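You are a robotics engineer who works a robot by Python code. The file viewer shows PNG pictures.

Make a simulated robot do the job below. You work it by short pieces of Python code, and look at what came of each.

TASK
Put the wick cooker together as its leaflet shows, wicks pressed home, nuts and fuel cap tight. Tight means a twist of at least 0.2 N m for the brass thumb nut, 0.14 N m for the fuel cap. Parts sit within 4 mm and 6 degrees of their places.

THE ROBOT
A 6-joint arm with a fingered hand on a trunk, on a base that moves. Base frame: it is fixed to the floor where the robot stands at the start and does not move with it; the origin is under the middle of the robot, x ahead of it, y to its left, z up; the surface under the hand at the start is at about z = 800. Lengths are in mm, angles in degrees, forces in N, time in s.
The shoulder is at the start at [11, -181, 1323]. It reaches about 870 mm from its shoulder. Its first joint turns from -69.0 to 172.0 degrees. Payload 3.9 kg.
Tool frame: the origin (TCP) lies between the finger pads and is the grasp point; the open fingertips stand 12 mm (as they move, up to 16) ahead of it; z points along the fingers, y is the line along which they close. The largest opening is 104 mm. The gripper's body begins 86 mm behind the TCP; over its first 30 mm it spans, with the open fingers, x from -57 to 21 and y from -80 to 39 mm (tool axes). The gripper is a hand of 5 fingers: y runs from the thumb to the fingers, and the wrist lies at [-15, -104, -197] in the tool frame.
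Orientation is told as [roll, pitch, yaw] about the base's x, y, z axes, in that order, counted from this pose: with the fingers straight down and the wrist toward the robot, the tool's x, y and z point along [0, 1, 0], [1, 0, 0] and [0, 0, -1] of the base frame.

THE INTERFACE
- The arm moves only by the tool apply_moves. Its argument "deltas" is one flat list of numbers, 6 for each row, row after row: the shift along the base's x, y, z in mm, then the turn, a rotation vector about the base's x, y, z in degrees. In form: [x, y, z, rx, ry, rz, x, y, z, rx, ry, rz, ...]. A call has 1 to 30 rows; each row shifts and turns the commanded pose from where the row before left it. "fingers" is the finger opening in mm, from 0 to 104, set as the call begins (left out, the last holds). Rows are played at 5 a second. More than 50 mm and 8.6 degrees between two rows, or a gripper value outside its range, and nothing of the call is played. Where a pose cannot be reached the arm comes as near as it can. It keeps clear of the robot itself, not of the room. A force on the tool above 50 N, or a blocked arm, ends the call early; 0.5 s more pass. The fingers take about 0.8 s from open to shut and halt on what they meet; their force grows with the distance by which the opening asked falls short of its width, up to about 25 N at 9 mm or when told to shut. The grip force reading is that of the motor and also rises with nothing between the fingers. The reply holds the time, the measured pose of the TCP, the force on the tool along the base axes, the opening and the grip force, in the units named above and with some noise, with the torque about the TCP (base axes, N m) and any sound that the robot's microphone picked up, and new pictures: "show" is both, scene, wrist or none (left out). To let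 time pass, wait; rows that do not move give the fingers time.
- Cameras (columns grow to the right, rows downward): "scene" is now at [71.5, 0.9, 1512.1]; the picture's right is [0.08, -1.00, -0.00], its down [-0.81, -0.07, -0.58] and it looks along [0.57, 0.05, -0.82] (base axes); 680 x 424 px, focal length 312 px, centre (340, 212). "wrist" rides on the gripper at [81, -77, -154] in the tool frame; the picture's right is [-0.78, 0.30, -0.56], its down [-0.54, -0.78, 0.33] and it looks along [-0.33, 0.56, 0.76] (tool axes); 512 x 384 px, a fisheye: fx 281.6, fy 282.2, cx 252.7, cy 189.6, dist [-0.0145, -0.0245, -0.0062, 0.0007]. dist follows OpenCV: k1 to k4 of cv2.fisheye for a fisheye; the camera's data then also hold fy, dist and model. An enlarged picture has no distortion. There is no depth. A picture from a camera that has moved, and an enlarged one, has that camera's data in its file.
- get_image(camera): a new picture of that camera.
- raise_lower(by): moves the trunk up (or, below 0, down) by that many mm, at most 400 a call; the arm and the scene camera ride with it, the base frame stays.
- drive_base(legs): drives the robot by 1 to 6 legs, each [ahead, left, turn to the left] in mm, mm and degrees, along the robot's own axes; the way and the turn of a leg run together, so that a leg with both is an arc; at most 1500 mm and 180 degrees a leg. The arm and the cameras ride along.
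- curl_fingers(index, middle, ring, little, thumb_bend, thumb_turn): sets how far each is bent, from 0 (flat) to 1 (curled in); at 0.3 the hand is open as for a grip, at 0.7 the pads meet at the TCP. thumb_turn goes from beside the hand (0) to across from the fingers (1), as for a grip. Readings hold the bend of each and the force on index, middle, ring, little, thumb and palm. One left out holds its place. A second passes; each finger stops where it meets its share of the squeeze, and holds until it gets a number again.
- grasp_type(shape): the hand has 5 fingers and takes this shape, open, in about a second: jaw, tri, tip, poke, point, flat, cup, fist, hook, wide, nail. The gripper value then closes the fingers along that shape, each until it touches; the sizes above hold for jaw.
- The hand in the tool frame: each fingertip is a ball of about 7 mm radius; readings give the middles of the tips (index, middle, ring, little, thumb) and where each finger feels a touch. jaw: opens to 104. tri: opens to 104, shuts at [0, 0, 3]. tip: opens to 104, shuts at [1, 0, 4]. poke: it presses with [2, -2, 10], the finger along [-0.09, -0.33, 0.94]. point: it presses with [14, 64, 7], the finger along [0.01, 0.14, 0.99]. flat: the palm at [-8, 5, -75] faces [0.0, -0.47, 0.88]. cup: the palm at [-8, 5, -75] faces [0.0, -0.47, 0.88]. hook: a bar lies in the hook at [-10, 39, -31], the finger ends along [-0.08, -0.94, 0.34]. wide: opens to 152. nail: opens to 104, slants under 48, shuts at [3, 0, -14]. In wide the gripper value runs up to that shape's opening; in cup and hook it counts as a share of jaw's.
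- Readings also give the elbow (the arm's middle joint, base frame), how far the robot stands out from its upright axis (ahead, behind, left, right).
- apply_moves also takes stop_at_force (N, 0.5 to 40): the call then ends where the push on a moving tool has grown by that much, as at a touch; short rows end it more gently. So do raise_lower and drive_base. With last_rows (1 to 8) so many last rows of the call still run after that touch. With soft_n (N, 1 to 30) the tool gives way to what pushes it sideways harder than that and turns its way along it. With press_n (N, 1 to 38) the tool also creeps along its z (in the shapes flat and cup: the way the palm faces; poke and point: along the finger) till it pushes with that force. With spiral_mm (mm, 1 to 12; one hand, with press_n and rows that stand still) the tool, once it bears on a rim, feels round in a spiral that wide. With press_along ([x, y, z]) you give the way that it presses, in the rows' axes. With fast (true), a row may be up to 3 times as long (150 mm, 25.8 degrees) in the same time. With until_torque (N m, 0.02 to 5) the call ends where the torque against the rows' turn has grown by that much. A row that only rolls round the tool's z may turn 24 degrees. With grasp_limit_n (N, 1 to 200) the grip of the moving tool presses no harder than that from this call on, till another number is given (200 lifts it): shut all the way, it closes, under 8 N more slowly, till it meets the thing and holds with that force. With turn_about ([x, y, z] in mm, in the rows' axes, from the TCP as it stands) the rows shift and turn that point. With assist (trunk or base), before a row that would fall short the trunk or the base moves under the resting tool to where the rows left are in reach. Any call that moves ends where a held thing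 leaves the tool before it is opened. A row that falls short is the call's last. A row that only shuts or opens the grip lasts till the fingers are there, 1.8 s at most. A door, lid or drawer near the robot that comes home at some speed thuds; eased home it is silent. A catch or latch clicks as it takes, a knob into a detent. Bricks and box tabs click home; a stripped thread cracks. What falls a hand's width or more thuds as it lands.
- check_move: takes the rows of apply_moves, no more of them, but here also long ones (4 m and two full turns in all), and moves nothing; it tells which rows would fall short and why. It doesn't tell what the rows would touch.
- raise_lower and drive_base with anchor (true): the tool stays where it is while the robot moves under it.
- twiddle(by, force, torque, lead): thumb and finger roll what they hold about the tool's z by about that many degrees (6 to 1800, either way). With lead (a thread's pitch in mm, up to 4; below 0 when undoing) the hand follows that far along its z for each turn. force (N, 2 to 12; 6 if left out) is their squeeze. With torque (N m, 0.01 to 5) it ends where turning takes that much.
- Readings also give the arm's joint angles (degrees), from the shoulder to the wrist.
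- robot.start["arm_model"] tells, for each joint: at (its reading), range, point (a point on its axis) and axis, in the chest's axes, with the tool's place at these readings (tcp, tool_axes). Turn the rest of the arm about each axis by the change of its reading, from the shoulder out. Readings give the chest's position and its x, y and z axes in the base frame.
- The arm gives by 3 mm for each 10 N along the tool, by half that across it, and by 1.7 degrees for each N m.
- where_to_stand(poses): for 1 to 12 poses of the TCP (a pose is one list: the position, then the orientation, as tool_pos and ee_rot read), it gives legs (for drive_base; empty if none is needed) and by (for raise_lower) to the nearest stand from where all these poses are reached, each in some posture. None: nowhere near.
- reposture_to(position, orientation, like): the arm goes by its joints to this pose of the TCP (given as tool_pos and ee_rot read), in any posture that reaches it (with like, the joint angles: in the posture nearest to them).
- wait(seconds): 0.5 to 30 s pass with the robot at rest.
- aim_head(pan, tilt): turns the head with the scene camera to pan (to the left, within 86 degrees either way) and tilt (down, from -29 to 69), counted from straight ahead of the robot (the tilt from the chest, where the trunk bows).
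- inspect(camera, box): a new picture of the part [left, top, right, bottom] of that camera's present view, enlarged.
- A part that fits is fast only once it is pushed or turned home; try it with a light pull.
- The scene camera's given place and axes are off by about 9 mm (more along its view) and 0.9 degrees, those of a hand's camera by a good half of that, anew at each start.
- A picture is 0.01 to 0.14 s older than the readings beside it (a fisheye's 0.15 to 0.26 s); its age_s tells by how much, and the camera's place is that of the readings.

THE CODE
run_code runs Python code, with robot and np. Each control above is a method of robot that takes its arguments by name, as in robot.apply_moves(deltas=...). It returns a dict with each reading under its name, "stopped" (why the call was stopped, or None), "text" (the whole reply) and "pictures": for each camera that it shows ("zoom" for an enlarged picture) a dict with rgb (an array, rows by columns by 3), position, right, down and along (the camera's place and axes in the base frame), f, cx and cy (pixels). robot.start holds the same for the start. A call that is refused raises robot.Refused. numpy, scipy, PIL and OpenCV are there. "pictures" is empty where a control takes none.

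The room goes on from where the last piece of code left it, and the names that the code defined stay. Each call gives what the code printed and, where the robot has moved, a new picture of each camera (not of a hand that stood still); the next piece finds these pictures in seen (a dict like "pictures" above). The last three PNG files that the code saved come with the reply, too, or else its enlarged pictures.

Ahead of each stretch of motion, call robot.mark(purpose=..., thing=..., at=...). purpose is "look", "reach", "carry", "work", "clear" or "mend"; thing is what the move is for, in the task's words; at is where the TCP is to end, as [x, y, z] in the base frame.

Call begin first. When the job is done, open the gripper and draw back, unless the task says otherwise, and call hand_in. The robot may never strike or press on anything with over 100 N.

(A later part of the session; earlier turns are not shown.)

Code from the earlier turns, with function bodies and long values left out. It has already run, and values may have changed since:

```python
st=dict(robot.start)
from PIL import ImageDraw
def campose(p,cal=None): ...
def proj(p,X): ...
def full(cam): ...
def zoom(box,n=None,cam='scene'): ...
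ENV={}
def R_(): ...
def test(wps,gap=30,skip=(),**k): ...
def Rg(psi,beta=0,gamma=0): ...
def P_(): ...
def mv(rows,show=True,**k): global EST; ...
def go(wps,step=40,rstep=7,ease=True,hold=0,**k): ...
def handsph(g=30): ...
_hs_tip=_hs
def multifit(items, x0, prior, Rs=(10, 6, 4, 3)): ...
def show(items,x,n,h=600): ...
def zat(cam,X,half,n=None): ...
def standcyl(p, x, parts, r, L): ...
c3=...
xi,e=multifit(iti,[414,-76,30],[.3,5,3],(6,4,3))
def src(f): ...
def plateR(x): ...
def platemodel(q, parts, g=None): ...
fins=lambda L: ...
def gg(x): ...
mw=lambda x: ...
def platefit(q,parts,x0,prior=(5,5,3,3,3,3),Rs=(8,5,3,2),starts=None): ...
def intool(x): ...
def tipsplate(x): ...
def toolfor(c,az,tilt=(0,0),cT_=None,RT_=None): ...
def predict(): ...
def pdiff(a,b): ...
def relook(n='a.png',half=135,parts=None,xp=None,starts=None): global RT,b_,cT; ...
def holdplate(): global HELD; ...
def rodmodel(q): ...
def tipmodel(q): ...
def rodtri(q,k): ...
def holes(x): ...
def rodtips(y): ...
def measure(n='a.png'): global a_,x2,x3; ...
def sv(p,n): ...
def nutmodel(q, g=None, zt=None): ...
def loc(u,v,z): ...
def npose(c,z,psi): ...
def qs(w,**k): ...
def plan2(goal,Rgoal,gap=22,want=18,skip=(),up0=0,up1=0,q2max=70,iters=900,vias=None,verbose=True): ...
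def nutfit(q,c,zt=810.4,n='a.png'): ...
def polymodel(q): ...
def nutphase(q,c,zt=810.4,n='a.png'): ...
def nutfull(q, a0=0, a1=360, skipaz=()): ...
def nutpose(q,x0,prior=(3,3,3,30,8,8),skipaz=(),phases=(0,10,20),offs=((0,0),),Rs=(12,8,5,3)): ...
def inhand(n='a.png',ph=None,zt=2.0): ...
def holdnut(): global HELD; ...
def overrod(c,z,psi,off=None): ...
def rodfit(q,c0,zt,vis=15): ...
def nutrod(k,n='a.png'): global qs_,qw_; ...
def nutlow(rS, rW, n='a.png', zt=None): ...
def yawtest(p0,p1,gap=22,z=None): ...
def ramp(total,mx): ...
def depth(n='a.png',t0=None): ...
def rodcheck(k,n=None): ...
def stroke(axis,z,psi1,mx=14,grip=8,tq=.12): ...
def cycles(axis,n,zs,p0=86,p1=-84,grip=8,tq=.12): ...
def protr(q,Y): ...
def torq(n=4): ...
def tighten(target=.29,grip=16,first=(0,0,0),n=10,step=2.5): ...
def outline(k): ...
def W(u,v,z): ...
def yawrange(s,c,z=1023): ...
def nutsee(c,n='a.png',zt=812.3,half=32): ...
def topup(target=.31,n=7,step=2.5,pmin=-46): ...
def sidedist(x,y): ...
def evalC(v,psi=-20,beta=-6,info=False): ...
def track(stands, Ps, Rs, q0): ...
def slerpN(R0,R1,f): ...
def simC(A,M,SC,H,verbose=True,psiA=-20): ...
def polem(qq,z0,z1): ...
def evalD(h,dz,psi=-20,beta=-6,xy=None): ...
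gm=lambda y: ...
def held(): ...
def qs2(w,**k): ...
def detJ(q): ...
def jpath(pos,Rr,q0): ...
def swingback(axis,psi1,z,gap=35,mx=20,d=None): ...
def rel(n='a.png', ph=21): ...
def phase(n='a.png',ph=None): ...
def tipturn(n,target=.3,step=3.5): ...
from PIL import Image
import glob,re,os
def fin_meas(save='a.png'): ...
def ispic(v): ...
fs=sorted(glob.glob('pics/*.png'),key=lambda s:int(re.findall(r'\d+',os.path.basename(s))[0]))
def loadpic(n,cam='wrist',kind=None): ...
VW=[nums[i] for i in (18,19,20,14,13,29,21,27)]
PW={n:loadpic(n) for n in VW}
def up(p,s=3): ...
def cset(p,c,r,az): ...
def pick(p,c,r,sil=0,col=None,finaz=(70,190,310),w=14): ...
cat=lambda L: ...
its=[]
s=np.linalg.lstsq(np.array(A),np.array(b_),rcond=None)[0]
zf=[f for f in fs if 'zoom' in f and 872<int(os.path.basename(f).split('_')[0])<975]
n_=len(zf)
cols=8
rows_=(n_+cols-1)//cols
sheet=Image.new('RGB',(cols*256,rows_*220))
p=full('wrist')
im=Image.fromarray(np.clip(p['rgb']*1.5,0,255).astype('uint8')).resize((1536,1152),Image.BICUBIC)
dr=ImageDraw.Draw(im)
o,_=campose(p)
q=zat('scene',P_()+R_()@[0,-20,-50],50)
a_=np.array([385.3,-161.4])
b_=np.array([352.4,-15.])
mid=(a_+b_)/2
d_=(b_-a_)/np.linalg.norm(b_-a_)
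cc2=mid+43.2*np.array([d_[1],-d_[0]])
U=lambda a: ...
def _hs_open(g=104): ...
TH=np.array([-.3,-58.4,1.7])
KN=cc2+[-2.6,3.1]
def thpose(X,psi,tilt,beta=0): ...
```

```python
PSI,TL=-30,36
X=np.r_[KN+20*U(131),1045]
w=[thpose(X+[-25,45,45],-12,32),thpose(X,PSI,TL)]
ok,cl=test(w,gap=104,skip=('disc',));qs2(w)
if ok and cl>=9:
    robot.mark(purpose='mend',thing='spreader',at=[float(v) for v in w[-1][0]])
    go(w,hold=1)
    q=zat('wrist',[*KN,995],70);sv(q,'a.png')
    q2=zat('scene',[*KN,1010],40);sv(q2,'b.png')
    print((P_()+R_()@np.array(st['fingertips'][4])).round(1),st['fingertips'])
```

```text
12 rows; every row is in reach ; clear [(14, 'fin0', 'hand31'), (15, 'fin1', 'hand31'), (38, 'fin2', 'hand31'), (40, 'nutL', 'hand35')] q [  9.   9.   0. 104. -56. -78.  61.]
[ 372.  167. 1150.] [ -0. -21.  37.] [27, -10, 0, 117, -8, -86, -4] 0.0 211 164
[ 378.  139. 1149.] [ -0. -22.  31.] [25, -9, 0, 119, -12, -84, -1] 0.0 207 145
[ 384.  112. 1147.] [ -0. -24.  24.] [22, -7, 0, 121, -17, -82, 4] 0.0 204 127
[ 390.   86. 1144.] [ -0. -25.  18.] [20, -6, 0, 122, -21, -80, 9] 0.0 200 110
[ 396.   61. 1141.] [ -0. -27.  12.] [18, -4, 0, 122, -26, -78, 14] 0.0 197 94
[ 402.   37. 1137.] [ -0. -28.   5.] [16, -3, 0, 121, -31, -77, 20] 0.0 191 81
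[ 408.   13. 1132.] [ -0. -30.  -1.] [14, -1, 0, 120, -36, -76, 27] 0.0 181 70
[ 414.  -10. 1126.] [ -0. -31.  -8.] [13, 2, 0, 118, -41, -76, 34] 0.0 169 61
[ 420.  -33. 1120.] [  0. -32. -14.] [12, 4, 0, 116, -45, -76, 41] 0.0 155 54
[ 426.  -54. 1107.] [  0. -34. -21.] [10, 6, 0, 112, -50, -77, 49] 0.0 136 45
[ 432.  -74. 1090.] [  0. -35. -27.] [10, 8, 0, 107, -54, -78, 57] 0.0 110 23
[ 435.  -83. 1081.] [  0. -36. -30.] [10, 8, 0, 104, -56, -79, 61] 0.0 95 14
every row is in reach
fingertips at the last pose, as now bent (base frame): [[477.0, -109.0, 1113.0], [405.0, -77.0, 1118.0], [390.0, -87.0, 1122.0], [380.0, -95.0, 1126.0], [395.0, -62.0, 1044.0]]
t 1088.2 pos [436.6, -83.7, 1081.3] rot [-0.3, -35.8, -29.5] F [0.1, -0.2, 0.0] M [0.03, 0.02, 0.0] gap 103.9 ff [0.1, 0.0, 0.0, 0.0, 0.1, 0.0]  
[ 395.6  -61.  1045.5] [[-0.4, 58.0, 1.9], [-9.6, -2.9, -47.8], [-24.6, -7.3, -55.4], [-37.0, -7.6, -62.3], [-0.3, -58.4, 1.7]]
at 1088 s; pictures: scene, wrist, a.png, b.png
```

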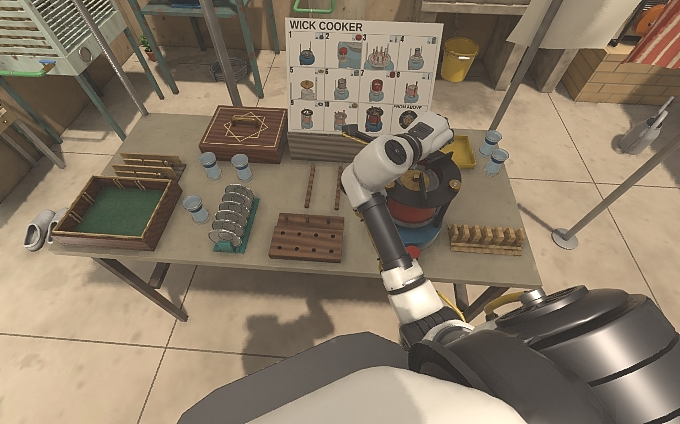

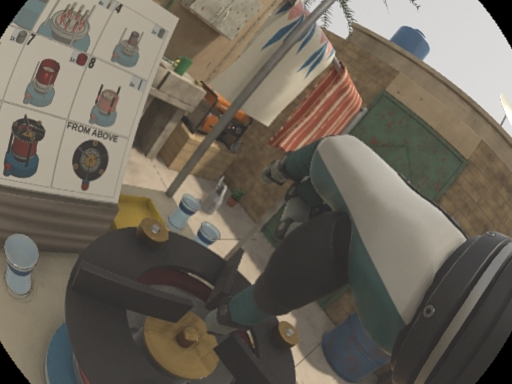

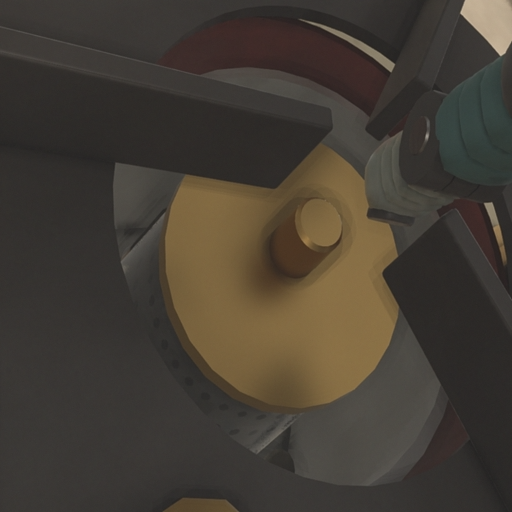

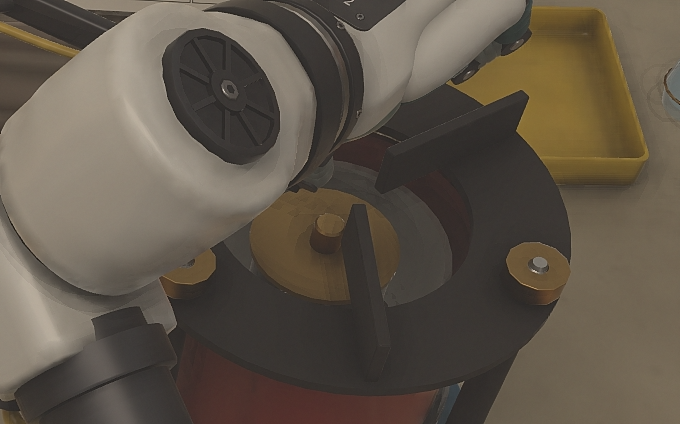

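```python
def spr(save='a.png',x0=None):
    # wrist view: plate rim and nuts give the axis, disc rim and knob top give the spreader
    q=zat('wrist',[*KN,1000],72)
    c0=spr.c
    ai=pick(q,c0,58.0,0,finaz=(72.7,192.7,312.7),w=22);ai=ai[~((ai>215)&(ai<330))]
    mp=lambda x:cset(q,x[:3],58.0,ai)
    xp,ep=multifit([(q,mp)],c0,(4,4,2),(14,9,6,4))
    d0=np.r_[xp[:2]+spr.o,xp[2]-21.9];ad=pick(q,d0,34.2,1,col=1,finaz=())
    ad2=np.setdiff1d(pick(q,d0-[0,0,3],34.2,0,col=1,finaz=()),pick(q,d0,34.2,1,finaz=()))
    md=lambda x:cat([cset(q,[x[0],x[1],d0[2]],34.2,ad),cset(q,[x[0],x[1],d0[2]-3],34.2,ad2)])
    xd,ed=multifit([(q,md)],d0[:2],(4,4),(14,9,6,4))
    mk=lambda x:cset(q,[xd[0],xd[1],x[0]],x[1],np.arange(0,360,15.))
    xk,ek=multifit([(q,mk)],[d0[2]+13,6],(2,.5),(6,4,3))
    T=P_()+R_()@np.array(st['fingertips'][4])
    show([(q,lambda _:mp(xp)),(q,lambda _:md(xd)),(q,lambda _:mk(xk)),(q,lambda _:(np.atleast_2d(proj(q,T)),None))],0,save,800)
    spr.c=xp;spr.o=xd-xp[:2];spr.k=np.r_[xd,xk[0]];spr.q=q
    print('plate',xp.round(1),round(ep,2),'disc-plate',spr.o.round(2).tolist(),round(ed,2),'knob top',spr.k.round(1),round(xk[1],1),'thumb-knob',(T-spr.k).round(1),round(np.linalg.norm((T-spr.k)[:2]),1))
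spr.c=np.r_[cc2,1010.5];spr.o=np.array([-2.5,2.4])
spr();spr()
Tt=np.array(st['fingertips'][4]);q=zat('wrist',P_()+R_()@Tt,22)
im=Image.fromarray(np.clip(q['rgb']*1.8,0,255).astype('uint8')).resize((1024,1024),Image.BICUBIC);dr=ImageDraw.Draw(im)
for y in range(-12,13,4):
    for z in range(-16,17,4):
        u,v=(proj(q,P_()+R_()@(Tt+[0,y,z]))+.5)*2;dr.ellipse([u-2,v-2,u+2,v+2],fill=(255,255,0));dr.text((u+3,v),f'{y},{z}',fill=(255,255,0))
im.save('b.png')
```

```text
plate [ 410.1  -78.8 1011.2] 0.36 disc-plate [-1.88, 2.51] 0.97 knob top [ 408.2  -76.3 1002.1] 6.0 thumb-knob [-12.6  15.3  43.4] 19.8
plate [ 410.2  -79.1 1010.7] 0.4 disc-plate [-1.94, 2.47] 0.65 knob top [ 408.3  -76.6 1001.8] 6.0 thumb-knob [-12.7  15.6  43.7] 20.1
at 1088 s; pictures: a.png, b.png
```

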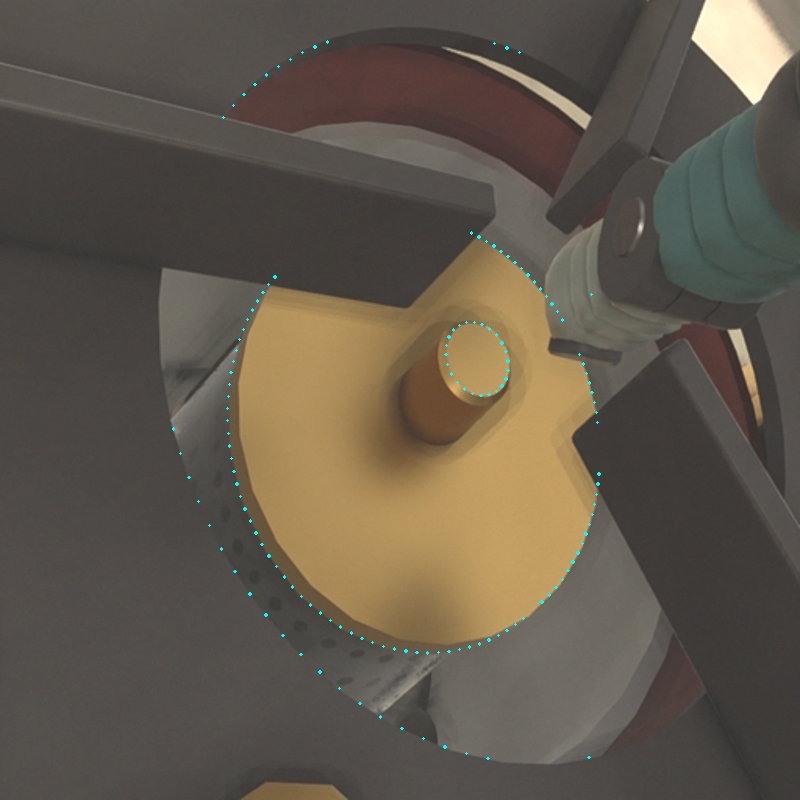

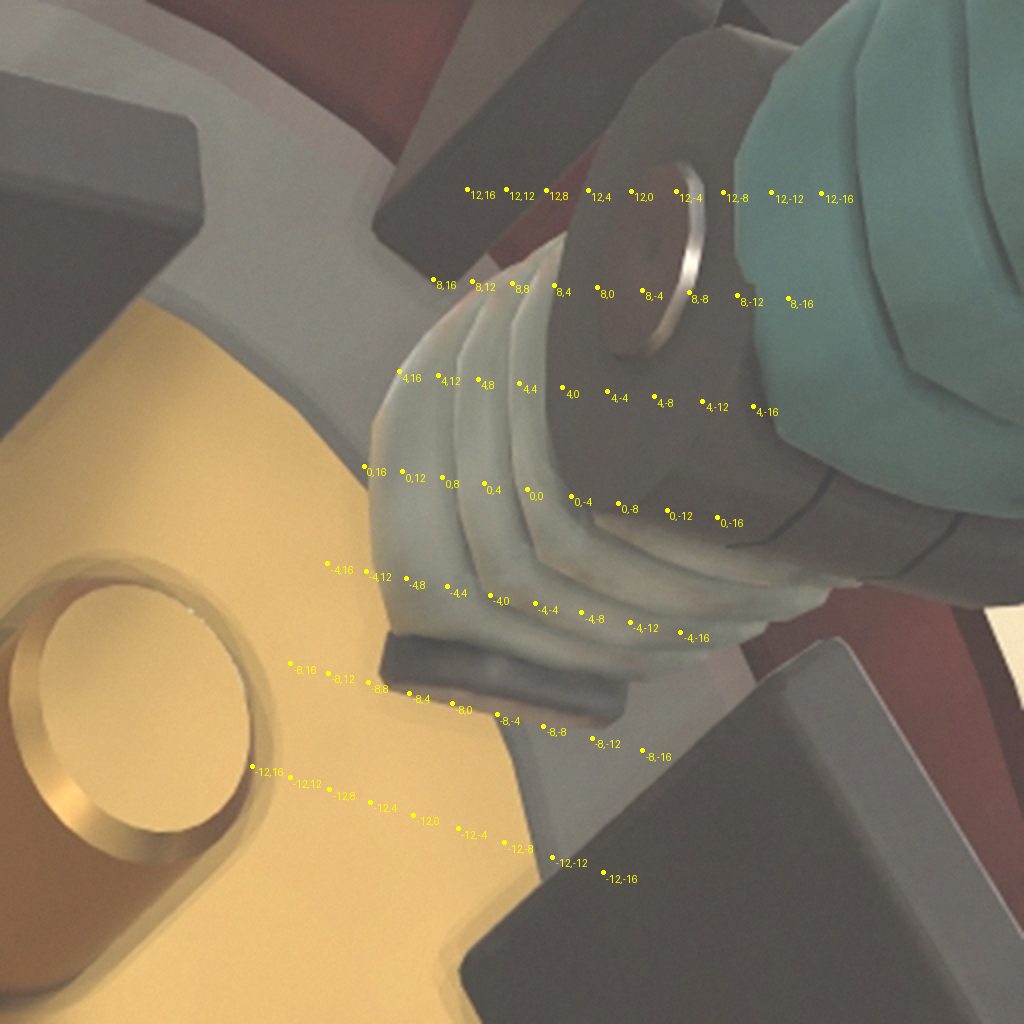

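```python
tgt=np.r_[18*U(127),-2.3];cur=np.array([-12.65,15.45,43.5]);d=tgt-cur
robot.mark(purpose='mend',thing='spreader',at=[float(v) for v in P_()+d])
rows=[[*(d*f),0,0,0] for f in (.2,.25,.25,.2,.1)]
mv(rows,stop_at_force=2.5)
spr()
q2=zat('scene',[*KN,1000],30);sv(q2,'b.png')
```

```text
t 1090.4 pos [437.5, -86.9, 1035.0] rot [-0.4, -35.9, -29.5] F [0.0, 0.0, -0.1] M [-0.02, -0.01, -0.01] gap 103.9 ff [0.1, 0.0, 0.1, 0.0, 0.1, 0.0]  
plate [ 408.9  -81.  1007.3] 1.56 disc-plate [-0.16, 2.3] 0.91 knob top [408.8 -78.7 999.4] 5.0 thumb-knob [-11.5  15.8   0.1] 19.5
at 1090 s; pictures: scene, wrist, a.png, b.png
```

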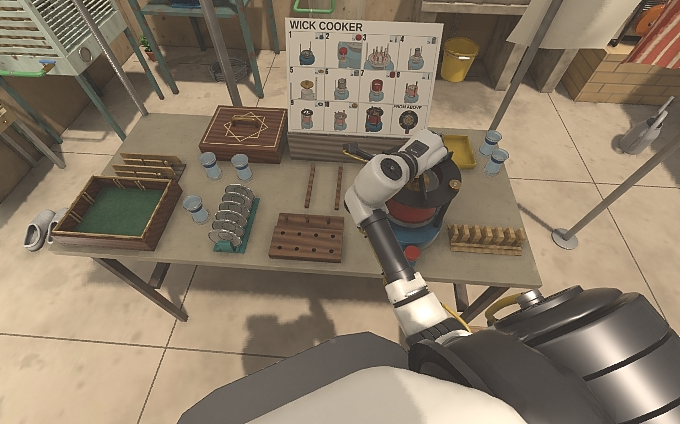

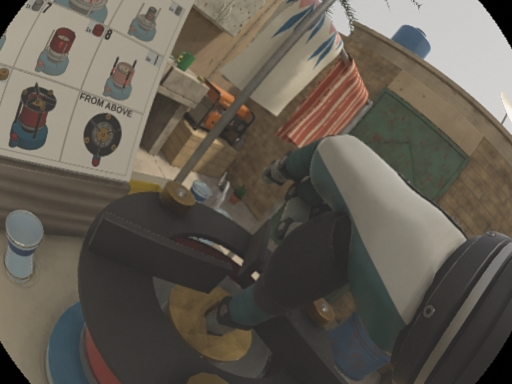

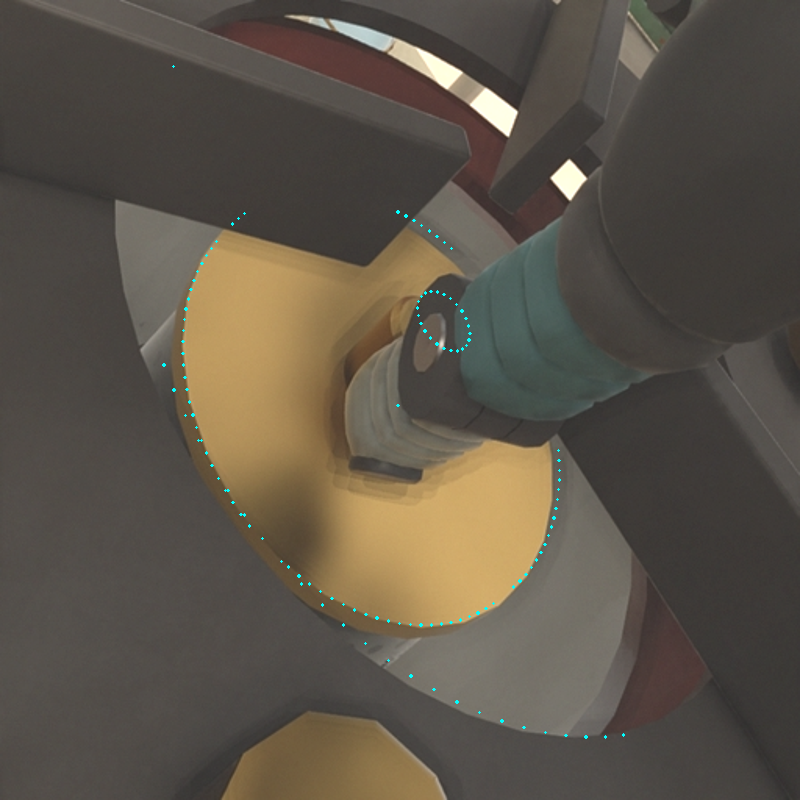

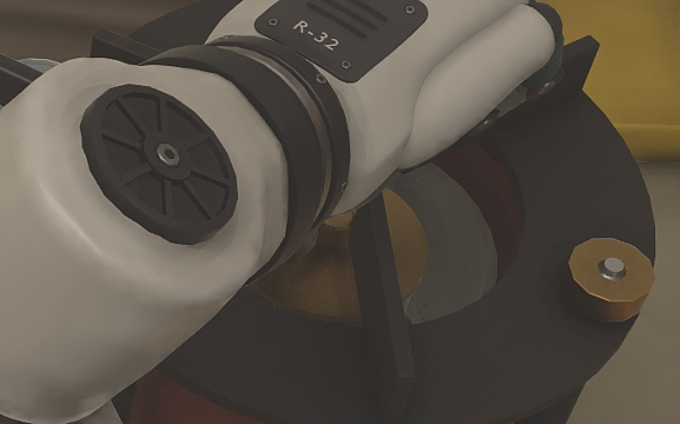

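```python
def scn(save='a.png',n=2):
    out=[]
    for i in range(n):
        q=zat('scene',[409.5,-76.8,1000],30)
        mp=lambda x:cset(q,[x[0],x[1],1011],57.8,np.r_[np.arange(-150,-60,4.),np.arange(150,178,4.)])
        xp,ep=multifit([(q,mp)],scn.c,(4,4),(10,6,4,3))
        md=lambda x:cat([cset(q,[x[0],x[1],989.1],34.0,np.arange(-112,-40,4.)),cset(q,[x[0],x[1],986.1],34.0,np.arange(135,182,4.))])
        xd,ed=multifit([(q,md)],xp+scn.o,(4,4),(12,8,5,3))
        scn.c=xp;scn.o=xd-xp;out.append(scn.o)
    show([(q,lambda _:mp(xp)),(q,lambda _:md(xd))],0,save,700)
    T=P_()+R_()@np.array(st['fingertips'][4])
    print('plate',xp.round(1),round(ep,2),'disc-plate',np.round(out,2).tolist(),round(ed,2),'thumb',T.round(1))
scn.c=np.array([409.1,-76.1]);scn.o=np.array([-2.1,2.4]);scn()
```

```text
plate [409.1 -76.1] 0.22 disc-plate [[-1.86, 2.7], [-1.76, 2.65]] 0.33 thumb [397.3 -62.9 999.5]
at 1090 s; pictures: a.png
```

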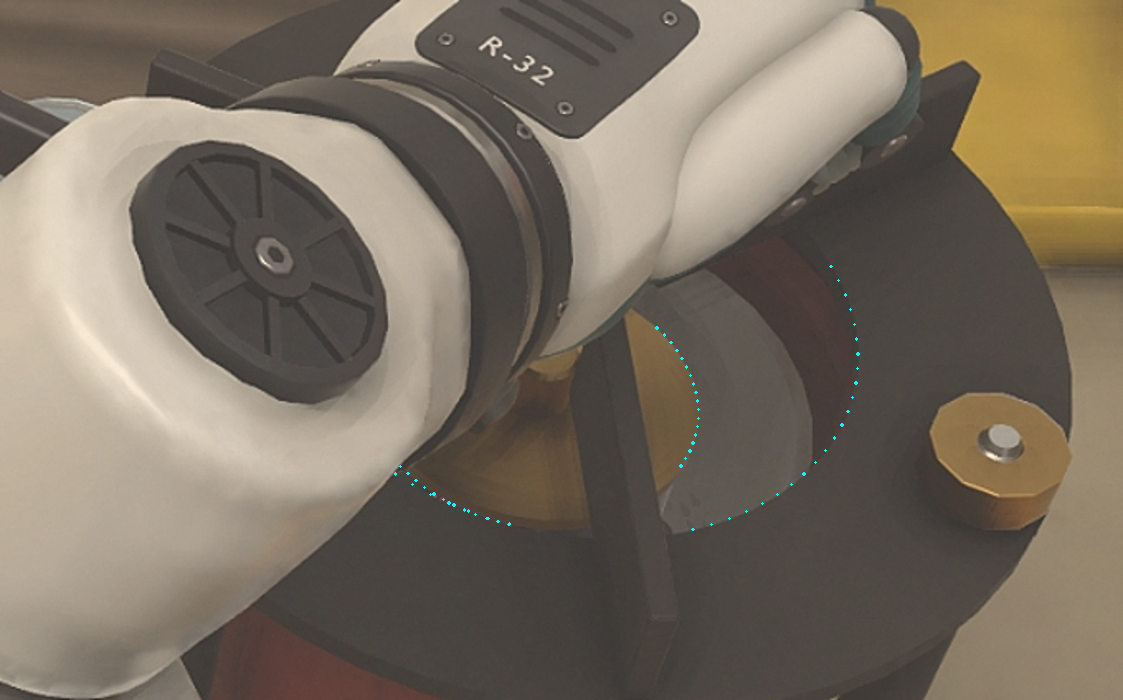

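```python
dv=np.r_[U(-52),0]
robot.mark(purpose='mend',thing='spreader',at=[float(v) for v in P_()+6.5*dv])
mv([[*(dv*s),0,0,0] for s in (2,1.5,1.2,.8)],stop_at_force=3)
scn();sv(zat('wrist',[*KN,1000],72),'b.png')
```

```text
t 1091.5 pos [440.6, -90.4, 1033.7] rot [-0.3, -35.8, -29.5] F [0.1, 0.4, 0.1] M [0.02, -0.02, 0.0] gap 103.9 ff [0.1, 0.0, 0.0, 0.0, 0.2, 0.0]  
plate [409.3 -76.1] 0.42 disc-plate [[-0.65, 0.52], [-0.69, 0.58]] 0.34 thumb [400.4 -67.4 999.1]
at 1092 s; pictures: scene, wrist, a.png, b.png
```

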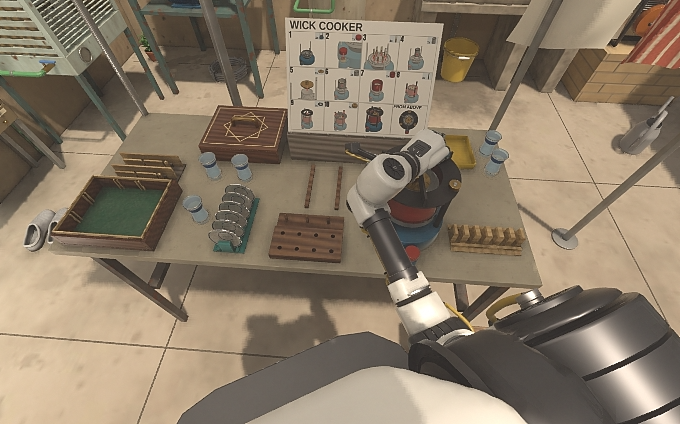

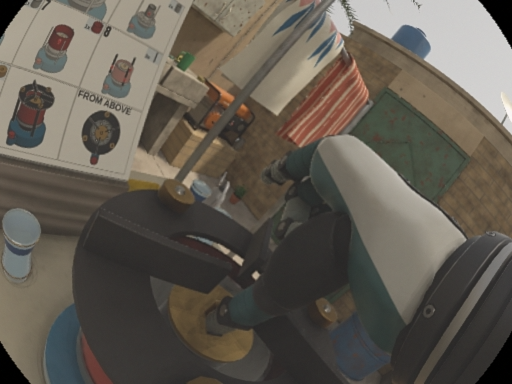

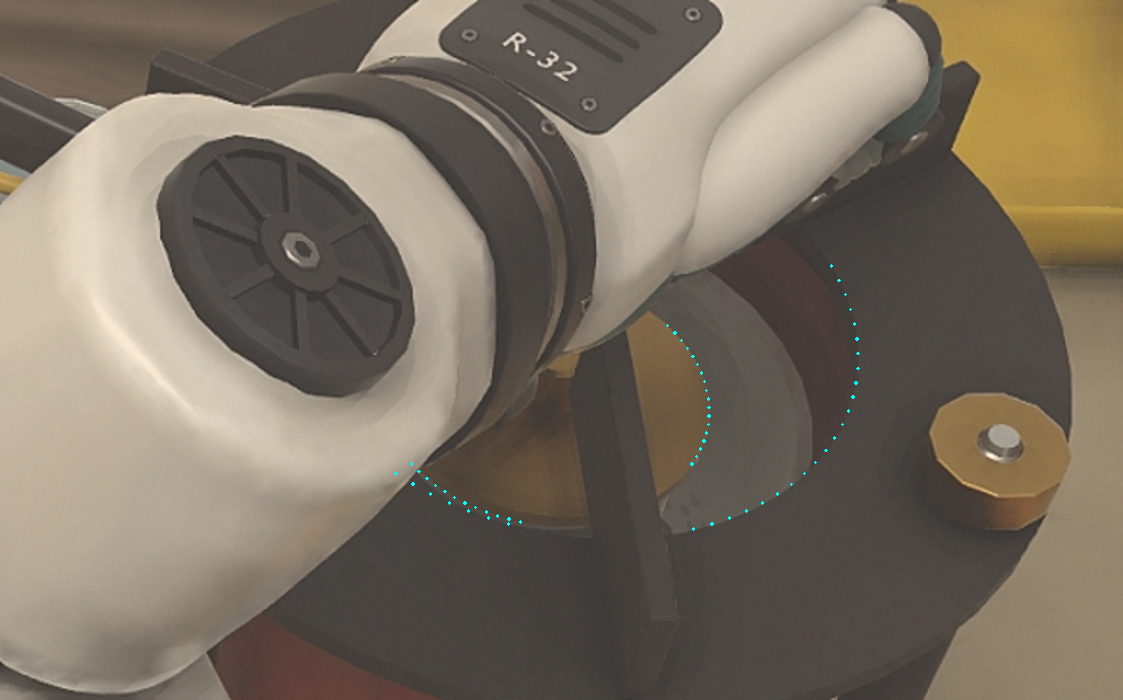

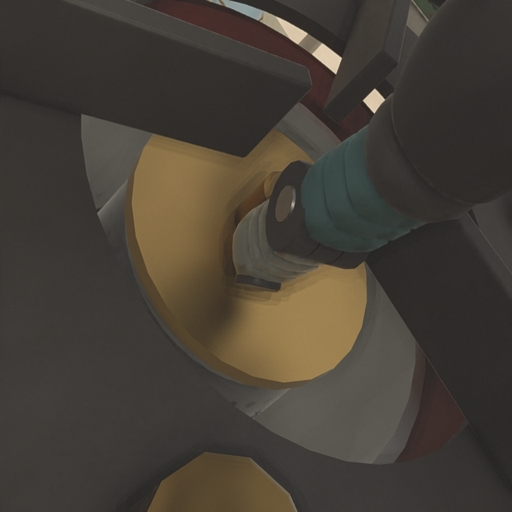

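```python
robot.mark(purpose='clear',thing='spreader',at=[float(v) for v in P_()-5*dv+[0,0,4]])
mv([[*(-dv*3),0,0,0],[*(-dv*2+[0,0,4]),0,0,0]])
scn()
```

```text
t 1092.3 pos [437.8, -88.0, 1039.8] rot [-0.3, -35.8, -29.5] F [0.6, 0.5, 0.9] M [0.01, 0.01, 0.02] gap 103.9 ff [0.1, 0.0, 0.0, 0.0, 0.0, 0.0]  
plate [409.3 -76.1] 0.4 disc-plate [[-0.54, 0.41], [-0.55, 0.42]] 0.27 thumb [ 397.3  -64.2 1003.5]
at 1092 s; pictures: scene, wrist, a.png
```

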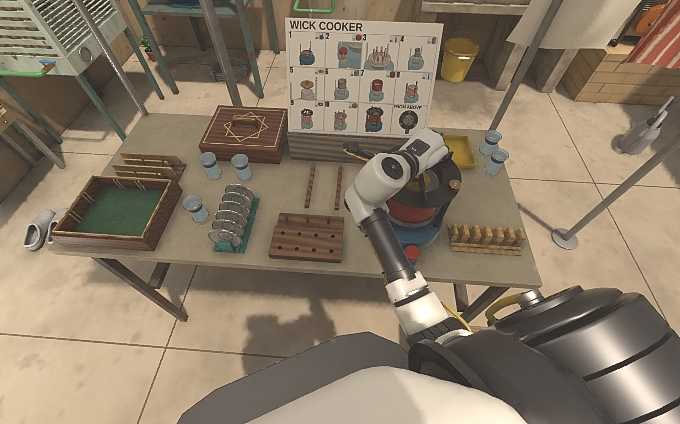

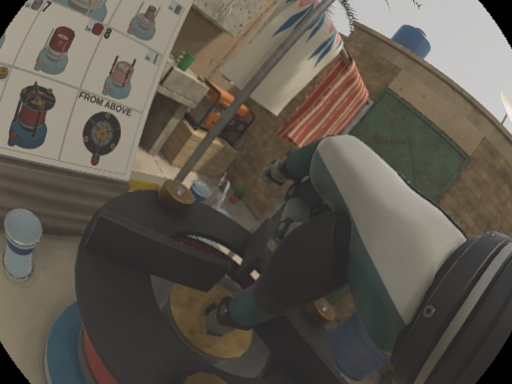

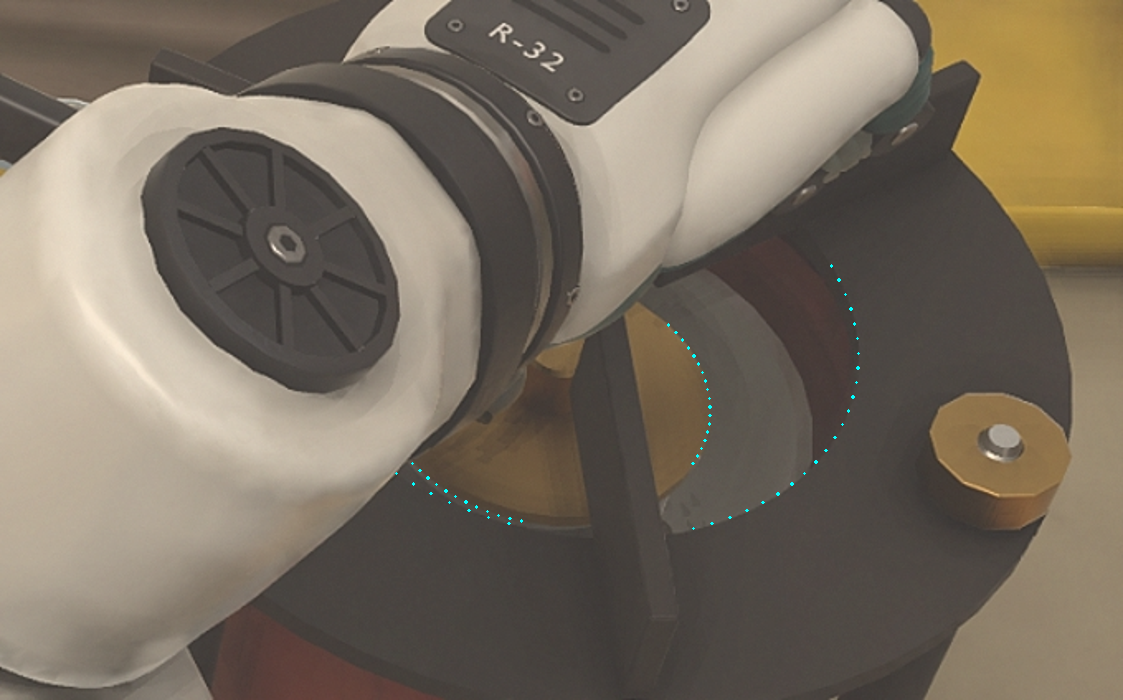

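```python
T=P_()+R_()@TH
w=[thpose(T+[-1.5,1.5,22],PSI+.5,TL),thpose(T+[-4,4,48],PSI+.5,TL),thpose(T+[-27,50,88],-12,32),([370,180,1150],Rg(38,0,-21))]
ok,cl=test(w,gap=104,skip=('disc',))
if ok and cl>=8:
    robot.mark(purpose='clear',thing='wick cooker',at=[370,180,1150])
    go(w,hold=1)
    cN=fin_meas('a.png')
    a=zoom([350,130,490,280]);im=Image.fromarray(np.clip(a['rgb']*1.3,0,255).astype('uint8'));im.resize((1360,848),Image.LANCZOS).save('b.png')
    print(st['text'])
```

```text
13 rows; would fall short: row 12, 13 (row 12: the arm would meet the robot's body; short by 4.0 mm and 1.0 degrees; the last pose is in reach with the trunk moved by -50.0 mm; with assist the robot looks for a place from which the rows are in reach) ; clear [(11, 'fin0', 'hand31'), (12, 'fin1', 'hand32'), (24, 'pl7', 'hand35'), (25, 'fin1', 'hand31')] q [ 28. -12.   0. 115.  -9. -85.  -6.]
at 1092 s; pictures: scene, wrist
```

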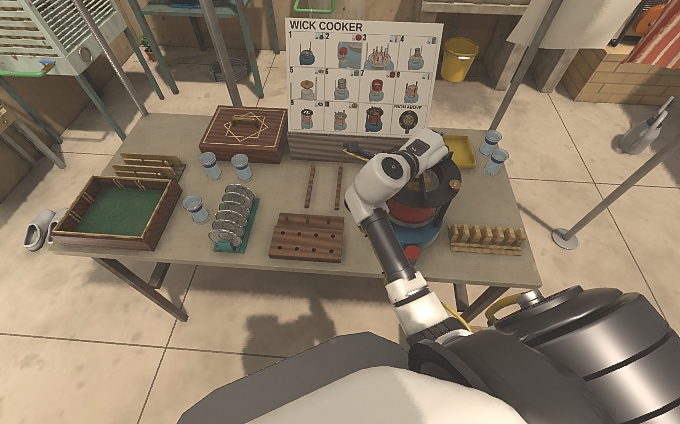

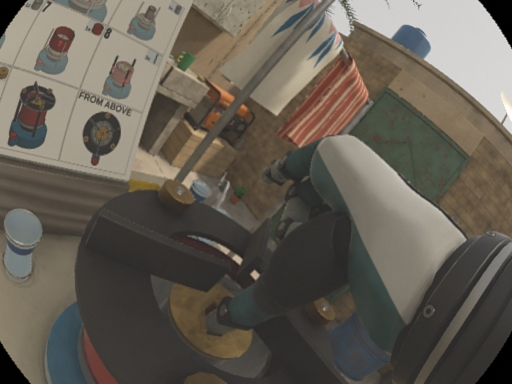

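```python
w=w[:3]+[([385,160,1160],Rg(36,0,-22))]
ok,cl=test(w,gap=104,skip=('disc',))
if ok and cl>=8:
    robot.mark(purpose='clear',thing='wick cooker',at=[385,160,1160])
    go(w,hold=1)
    cN=fin_meas('a.png')
    a=zoom([350,130,490,280]);im=Image.fromarray(np.clip(a['rgb']*1.3,0,255).astype('uint8'));im.resize((1360,848),Image.LANCZOS).save('b.png')
    print(st['text'])
```

```text
12 rows; every row is in reach ; clear [(11, 'fin0', 'hand31'), (12, 'fin1', 'hand32'), (25, 'pl7', 'hand35'), (28, 'fin1', 'hand31')] q [ 28.  -7.   0. 116.  -6. -86.  -3.]
t 1095.3 pos [385.3, 159.8, 1159.0] rot [0.0, -22.0, 35.5] F [0.7, -0.3, -0.4] M [-0.04, -0.01, 0.01] gap 103.9 ff [0.0, 0.0, 0.1, 0.0, 0.0, 0.0]  
disc [-0.   0.7] 0.71 [988.   33.9] 0.02
knob [-2.   0.2] 2.03 [1002.     6.9] 0.74
outer [-1.7  0.7] 1.85 [986.4  55.1] 0.39
plate hole [-0.4  0.7] 0.76 [1011.    57.8] 0.32
centre [ 409.4  -77.  1023.2]
clock: 1095.3
tool_pos: [385.3, 159.8, 1159.0]
ee_rot: [0.0, -22.0, 35.5]
wrist_force: [0.7, -0.3, -0.4]
moment: [-0.04, -0.01, 0.01]
finger_gap: 103.9
gripper_force: 0.0
shape: tip
bend: [0.3, 0.93, 0.95, 0.96, 0.33, 0.97]
finger forces: [0.0, 0.0, 0.1, 0.0, 0.0, 0.0]
fingertips: [[-0.4, 58.0, 1.9], [-9.6, -2.9, -47.8], [-24.6, -7.3, -55.4], [-37.0, -7.6, -62.3], [-0.3, -58.4, 1.7]]
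joint angles: [28.4, -8.2, 0.0, 116.5, -8.0, -85.6, -3.2]
elbow: [47.4, -3.8, 1078.8]
joints allow a turn about the tool's z of: [10.0, -90.0]
trunk travel left (down, up): [-454.0, 3.0]
robot x, y, heading: [-186.0, -13.1, 36.6]
stands out: [626.0, 311.0, 294.0, 284.0]
chest position: [-206.9, -29.4, 1350.1]
chest axes: [[0.8043, 0.5942, -0.0011], [-0.5942, 0.8043, 0.0018], [0.0019, -0.0008, 1.0]]
head pan, tilt: [-22.1, 53.9]
stops so far: 2
at 1095 s; pictures: scene, wrist, a.png, b.png
```

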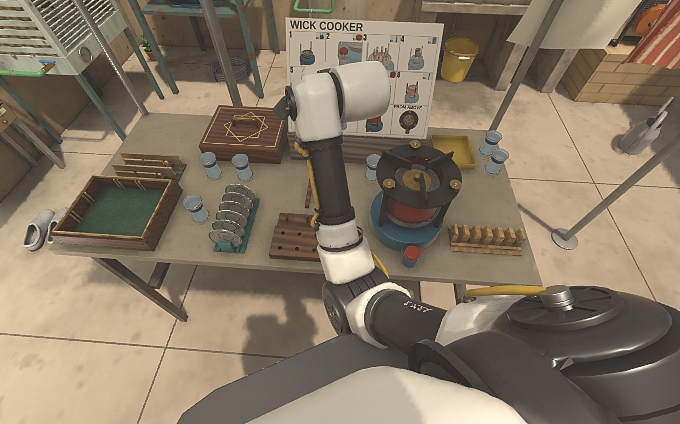

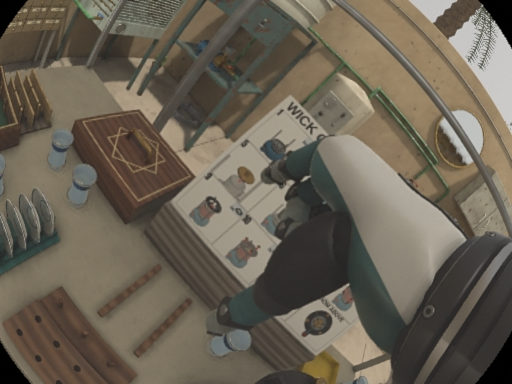

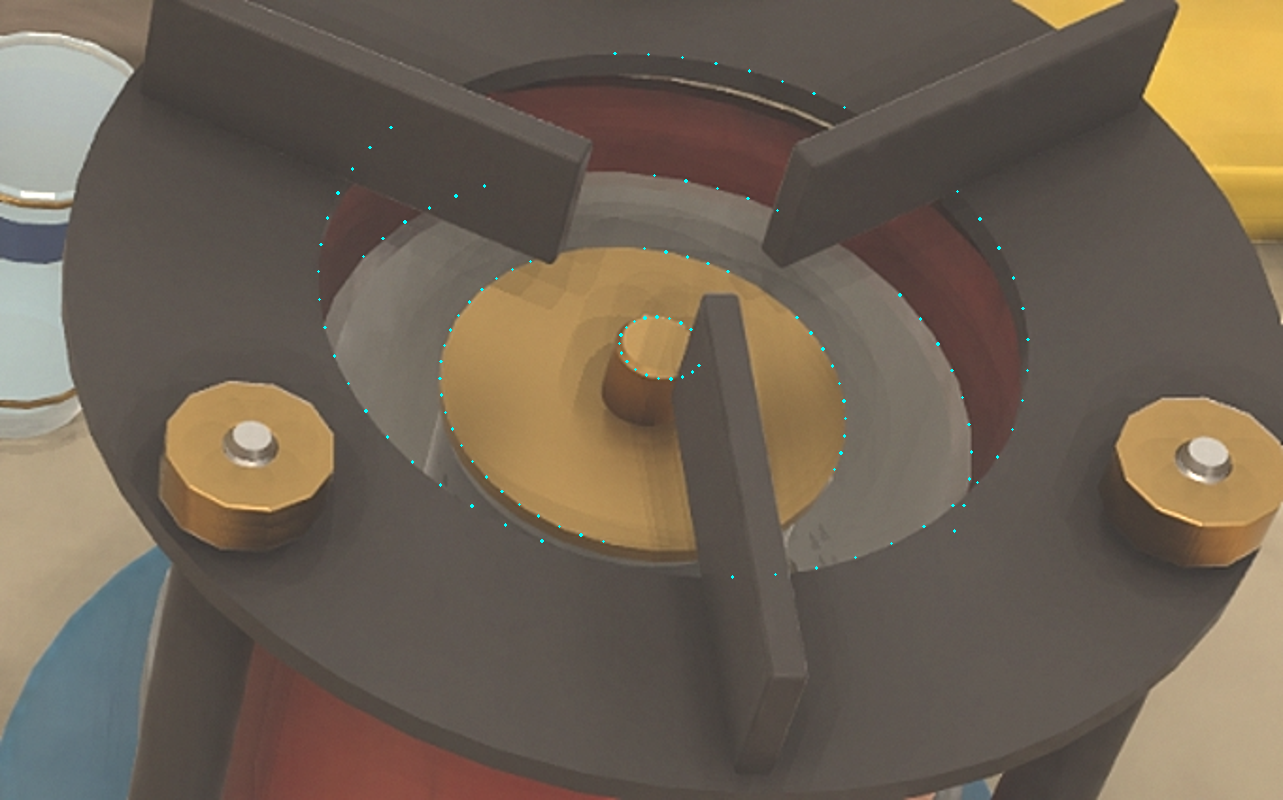

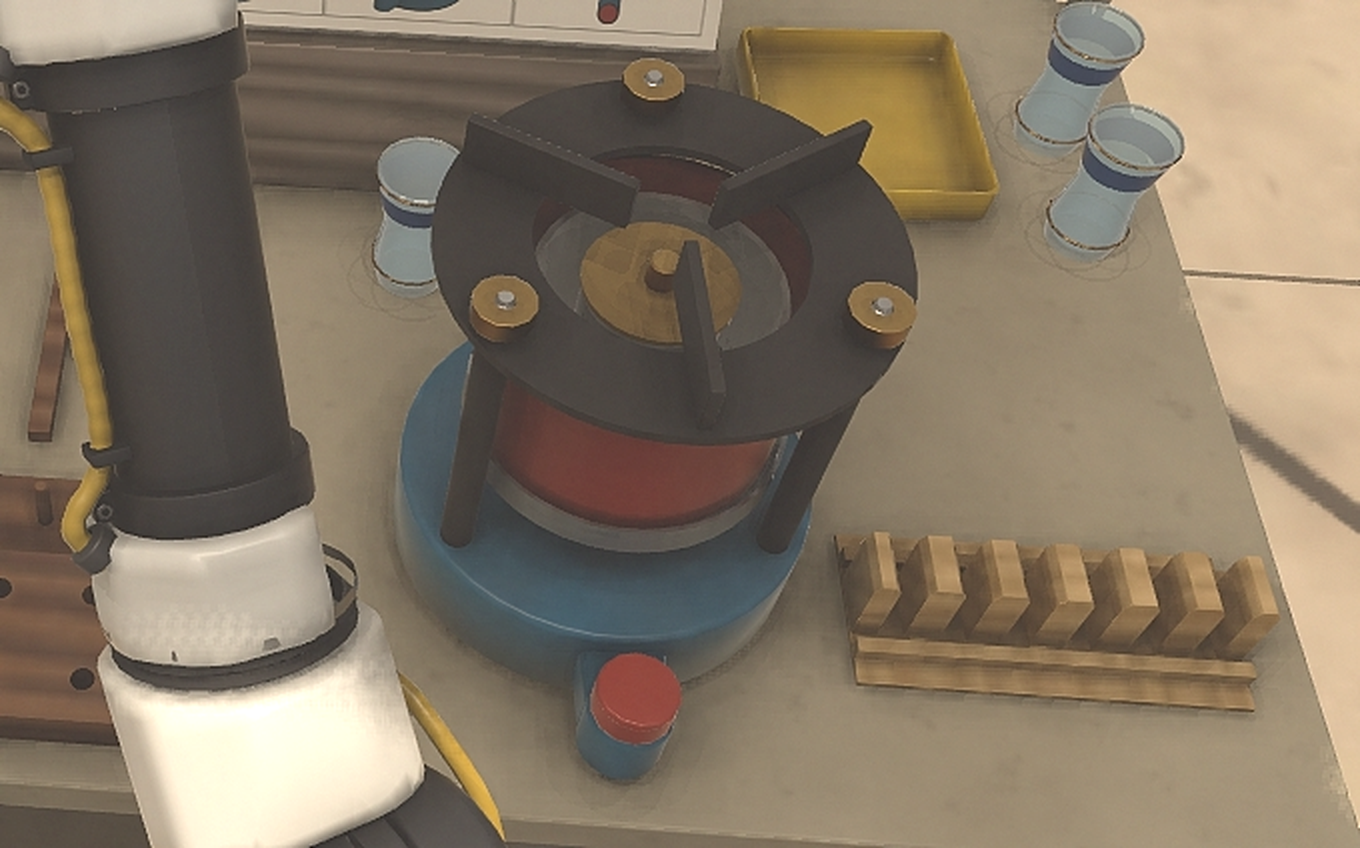

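```python
A=[];b_=[];ims_=[]
for n in VW[:6]:
    p=up(PW[n]);c0=[414.1,-78.5,1011]
    ao=pick(p,c0,100.3,1,w=8);ai=pick(p,c0,58.1,0,w=16)
    mp=lambda x,p=p,ao=ao,ai=ai:cat([cset(p,x[:3],100.0,ao),cset(p,x[:3],58.0,ai)])
    xp,ep=multifit([(p,mp)],c0,(4,4,3),(14,9,6,4))
    d0=xp+[-1.5,0,-24];az=np.arange(0,360,3.)
    g=lambda r:(lambda u:p['rgb'][u[:,1].clip(0,1151),u[:,0].clip(0,1535)].astype(float))(cset(p,d0,r,az)[0].round().astype(int))
    gi,go_=g(52),g(59);ad=az[(go_[:,0]/(go_[:,1]+1)>1.25)&(gi[:,0]/(gi[:,1]+1)<1.12)]
    md=lambda x,p=p,ad=ad,z=d0[2]:cset(p,[x[0],x[1],z],55.2,ad)
    xd,ed=multifit([(p,md)],d0[:2],(4,4),(10,7,5,3))
    o,_=campose(p);v=np.r_[xd,d0[2]]-o;v=v[:2]/v[2];d=xd-xp[:2]
    print(n,d.round(2).tolist(),round(ed,2),len(ad),v.round(2).tolist())
    A+=[[1,0,-v[0]],[0,1,-v[1]]];b_+=list(d)
# today's scene view, as offset to the plate at the same assumed height (987)
v=np.array([-.935,.113]);d=np.array([-1.7+.4,.7-.7])+.6*v;A+=[[1,0,-v[0]],[0,1,-v[1]]];b_+=list(d)
s=np.linalg.lstsq(np.array(A),np.array(b_),rcond=None)[0];print('outer sleeve to plate, dz',s.round(2).tolist(),'to axis',(s[:2]+[-.4,.7]).round(1),(np.array(A)@s-b_).round(1).tolist())
# casing against the burner's rim, and inner sleeve sides, in the scene camera
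q=zoom([362,170,462,240]);c3=cN[:2]
mb=lambda x:cset(q,[x[0],x[1],x[2]],74.5,np.arange(130,236,4.))
its=[(q,lambda _:cset(q,[*c3,906],74.5,np.arange(120,250,4.))),(q,lambda _:standcyl(q,[*c3,902,0,0],[('side',1,10,70),('side',-1,10,70)],70.1,90))]
show(its,0,'a.png',850)
q=zat('scene',[*c3,975],20)
mi=lambda x:standcyl(q,[x[0],x[1],903,0,0],[('side',1,66,78),('side',-1,62,72)],31.2,83)
xi,ei=multifit([(q,mi)],c3+[-1.4,1.6],(.3,3),(10,6,4));print('inner sleeve sideways',(xi-c3).round(1),round(ei,2));show([(q,mi)],xi,'b.png',700)
```

```text
1842 [-1.21, -1.15] 0.36 18 [-0.3, 0.13]
1834 [-1.44, -0.74] 0.34 19 [-0.45, 0.05]
1815 [-1.26, -0.12] 0.33 11 [-0.15, 0.16]
1902 [-1.3, -0.73] 0.41 7 [-0.16, -0.29]
Traceback (most recent call last):
  File "code467", line 11, in <module>
    xd,ed=multifit([(p,md)],d0[:2],(4,4),(10,7,5,3))
          ~~~~~~~~^^^^^^^^^^^^^^^^^^^^^^^^^^^^^^^^^^
  File "code142", line 19, in multifit
    s=least_squares(f,x,loss='cauchy',f_scale=1.0);x=s.x
  File "code142", line 18, in <lambda>
    f=lambda x:np.r_[np.concatenate([((m(x)[0]-E)*nn).sum(1) for (p,m),(E,nn) in zip(items,EN)]),(x-x0)/np.array(prior)]
                                       ~~~~~~~^~
ValueError: operands could not be broadcast together with shapes (0,2) (0,)
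at 1095 s; pictures: none, as the robot has not moved
```

```python
v=np.array([-.935,.113]);d=np.array([-1.7+.4,.7-.7])+.6*v;A+=[[1,0,-v[0]],[0,1,-v[1]]];b_+=list(d)
s=np.linalg.lstsq(np.array(A),np.array(b_),rcond=None)[0];print('outer sleeve to plate, dz',s.round(2).tolist(),'to axis',(s[:2]+[-.4,.7]).round(1),(np.array(A)@s-b_).round(1).tolist())
q=zoom([362,170,462,240]);c3=cN[:2]
its=[(q,lambda _:cset(q,[*c3,906],74.5,np.arange(120,250,4.))),(q,lambda _:standcyl(q,[*c3,902,0,0],[('side',1,10,70),('side',-1,10,70)],70.1,90))]
show(its,0,'a.png',850)
q=zat('scene',[*c3,975],20)
mi=lambda x:standcyl(q,[x[0],x[1],903,0,0],[('side',1,66,78),('side',-1,62,72)],31.2,83)
xi,ei=multifit([(q,mi)],c3+[-1.4,1.6],(.3,3),(10,6,4));print('inner sleeve',(xi-c3).round(1),round(ei,2));show([(q,mi)],xi,'b.png',700)
# casing from the earlier wrist views without the plate, against the rod tips' centre
for n in (1367,1303,1232):
    p=up(loadpic(n));o,_=campose(p);print(n,o.round())
```

```text
outer sleeve to plate, dz [-1.11, -0.56, -0.76] to axis [-1.5  0.1] [-0.1, 0.7, -0.0, 0.2, 0.0, -0.3, 0.1, -0.1, 0.0, -0.5]
inner sleeve [-1.3  1.7] 2.25
1367 [ 279. -126. 1303.]
1303 [ 405.   -3. 1305.]
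1232 [ 217.  -39. 1155.]
at 1095 s; pictures: a.png, b.png
```

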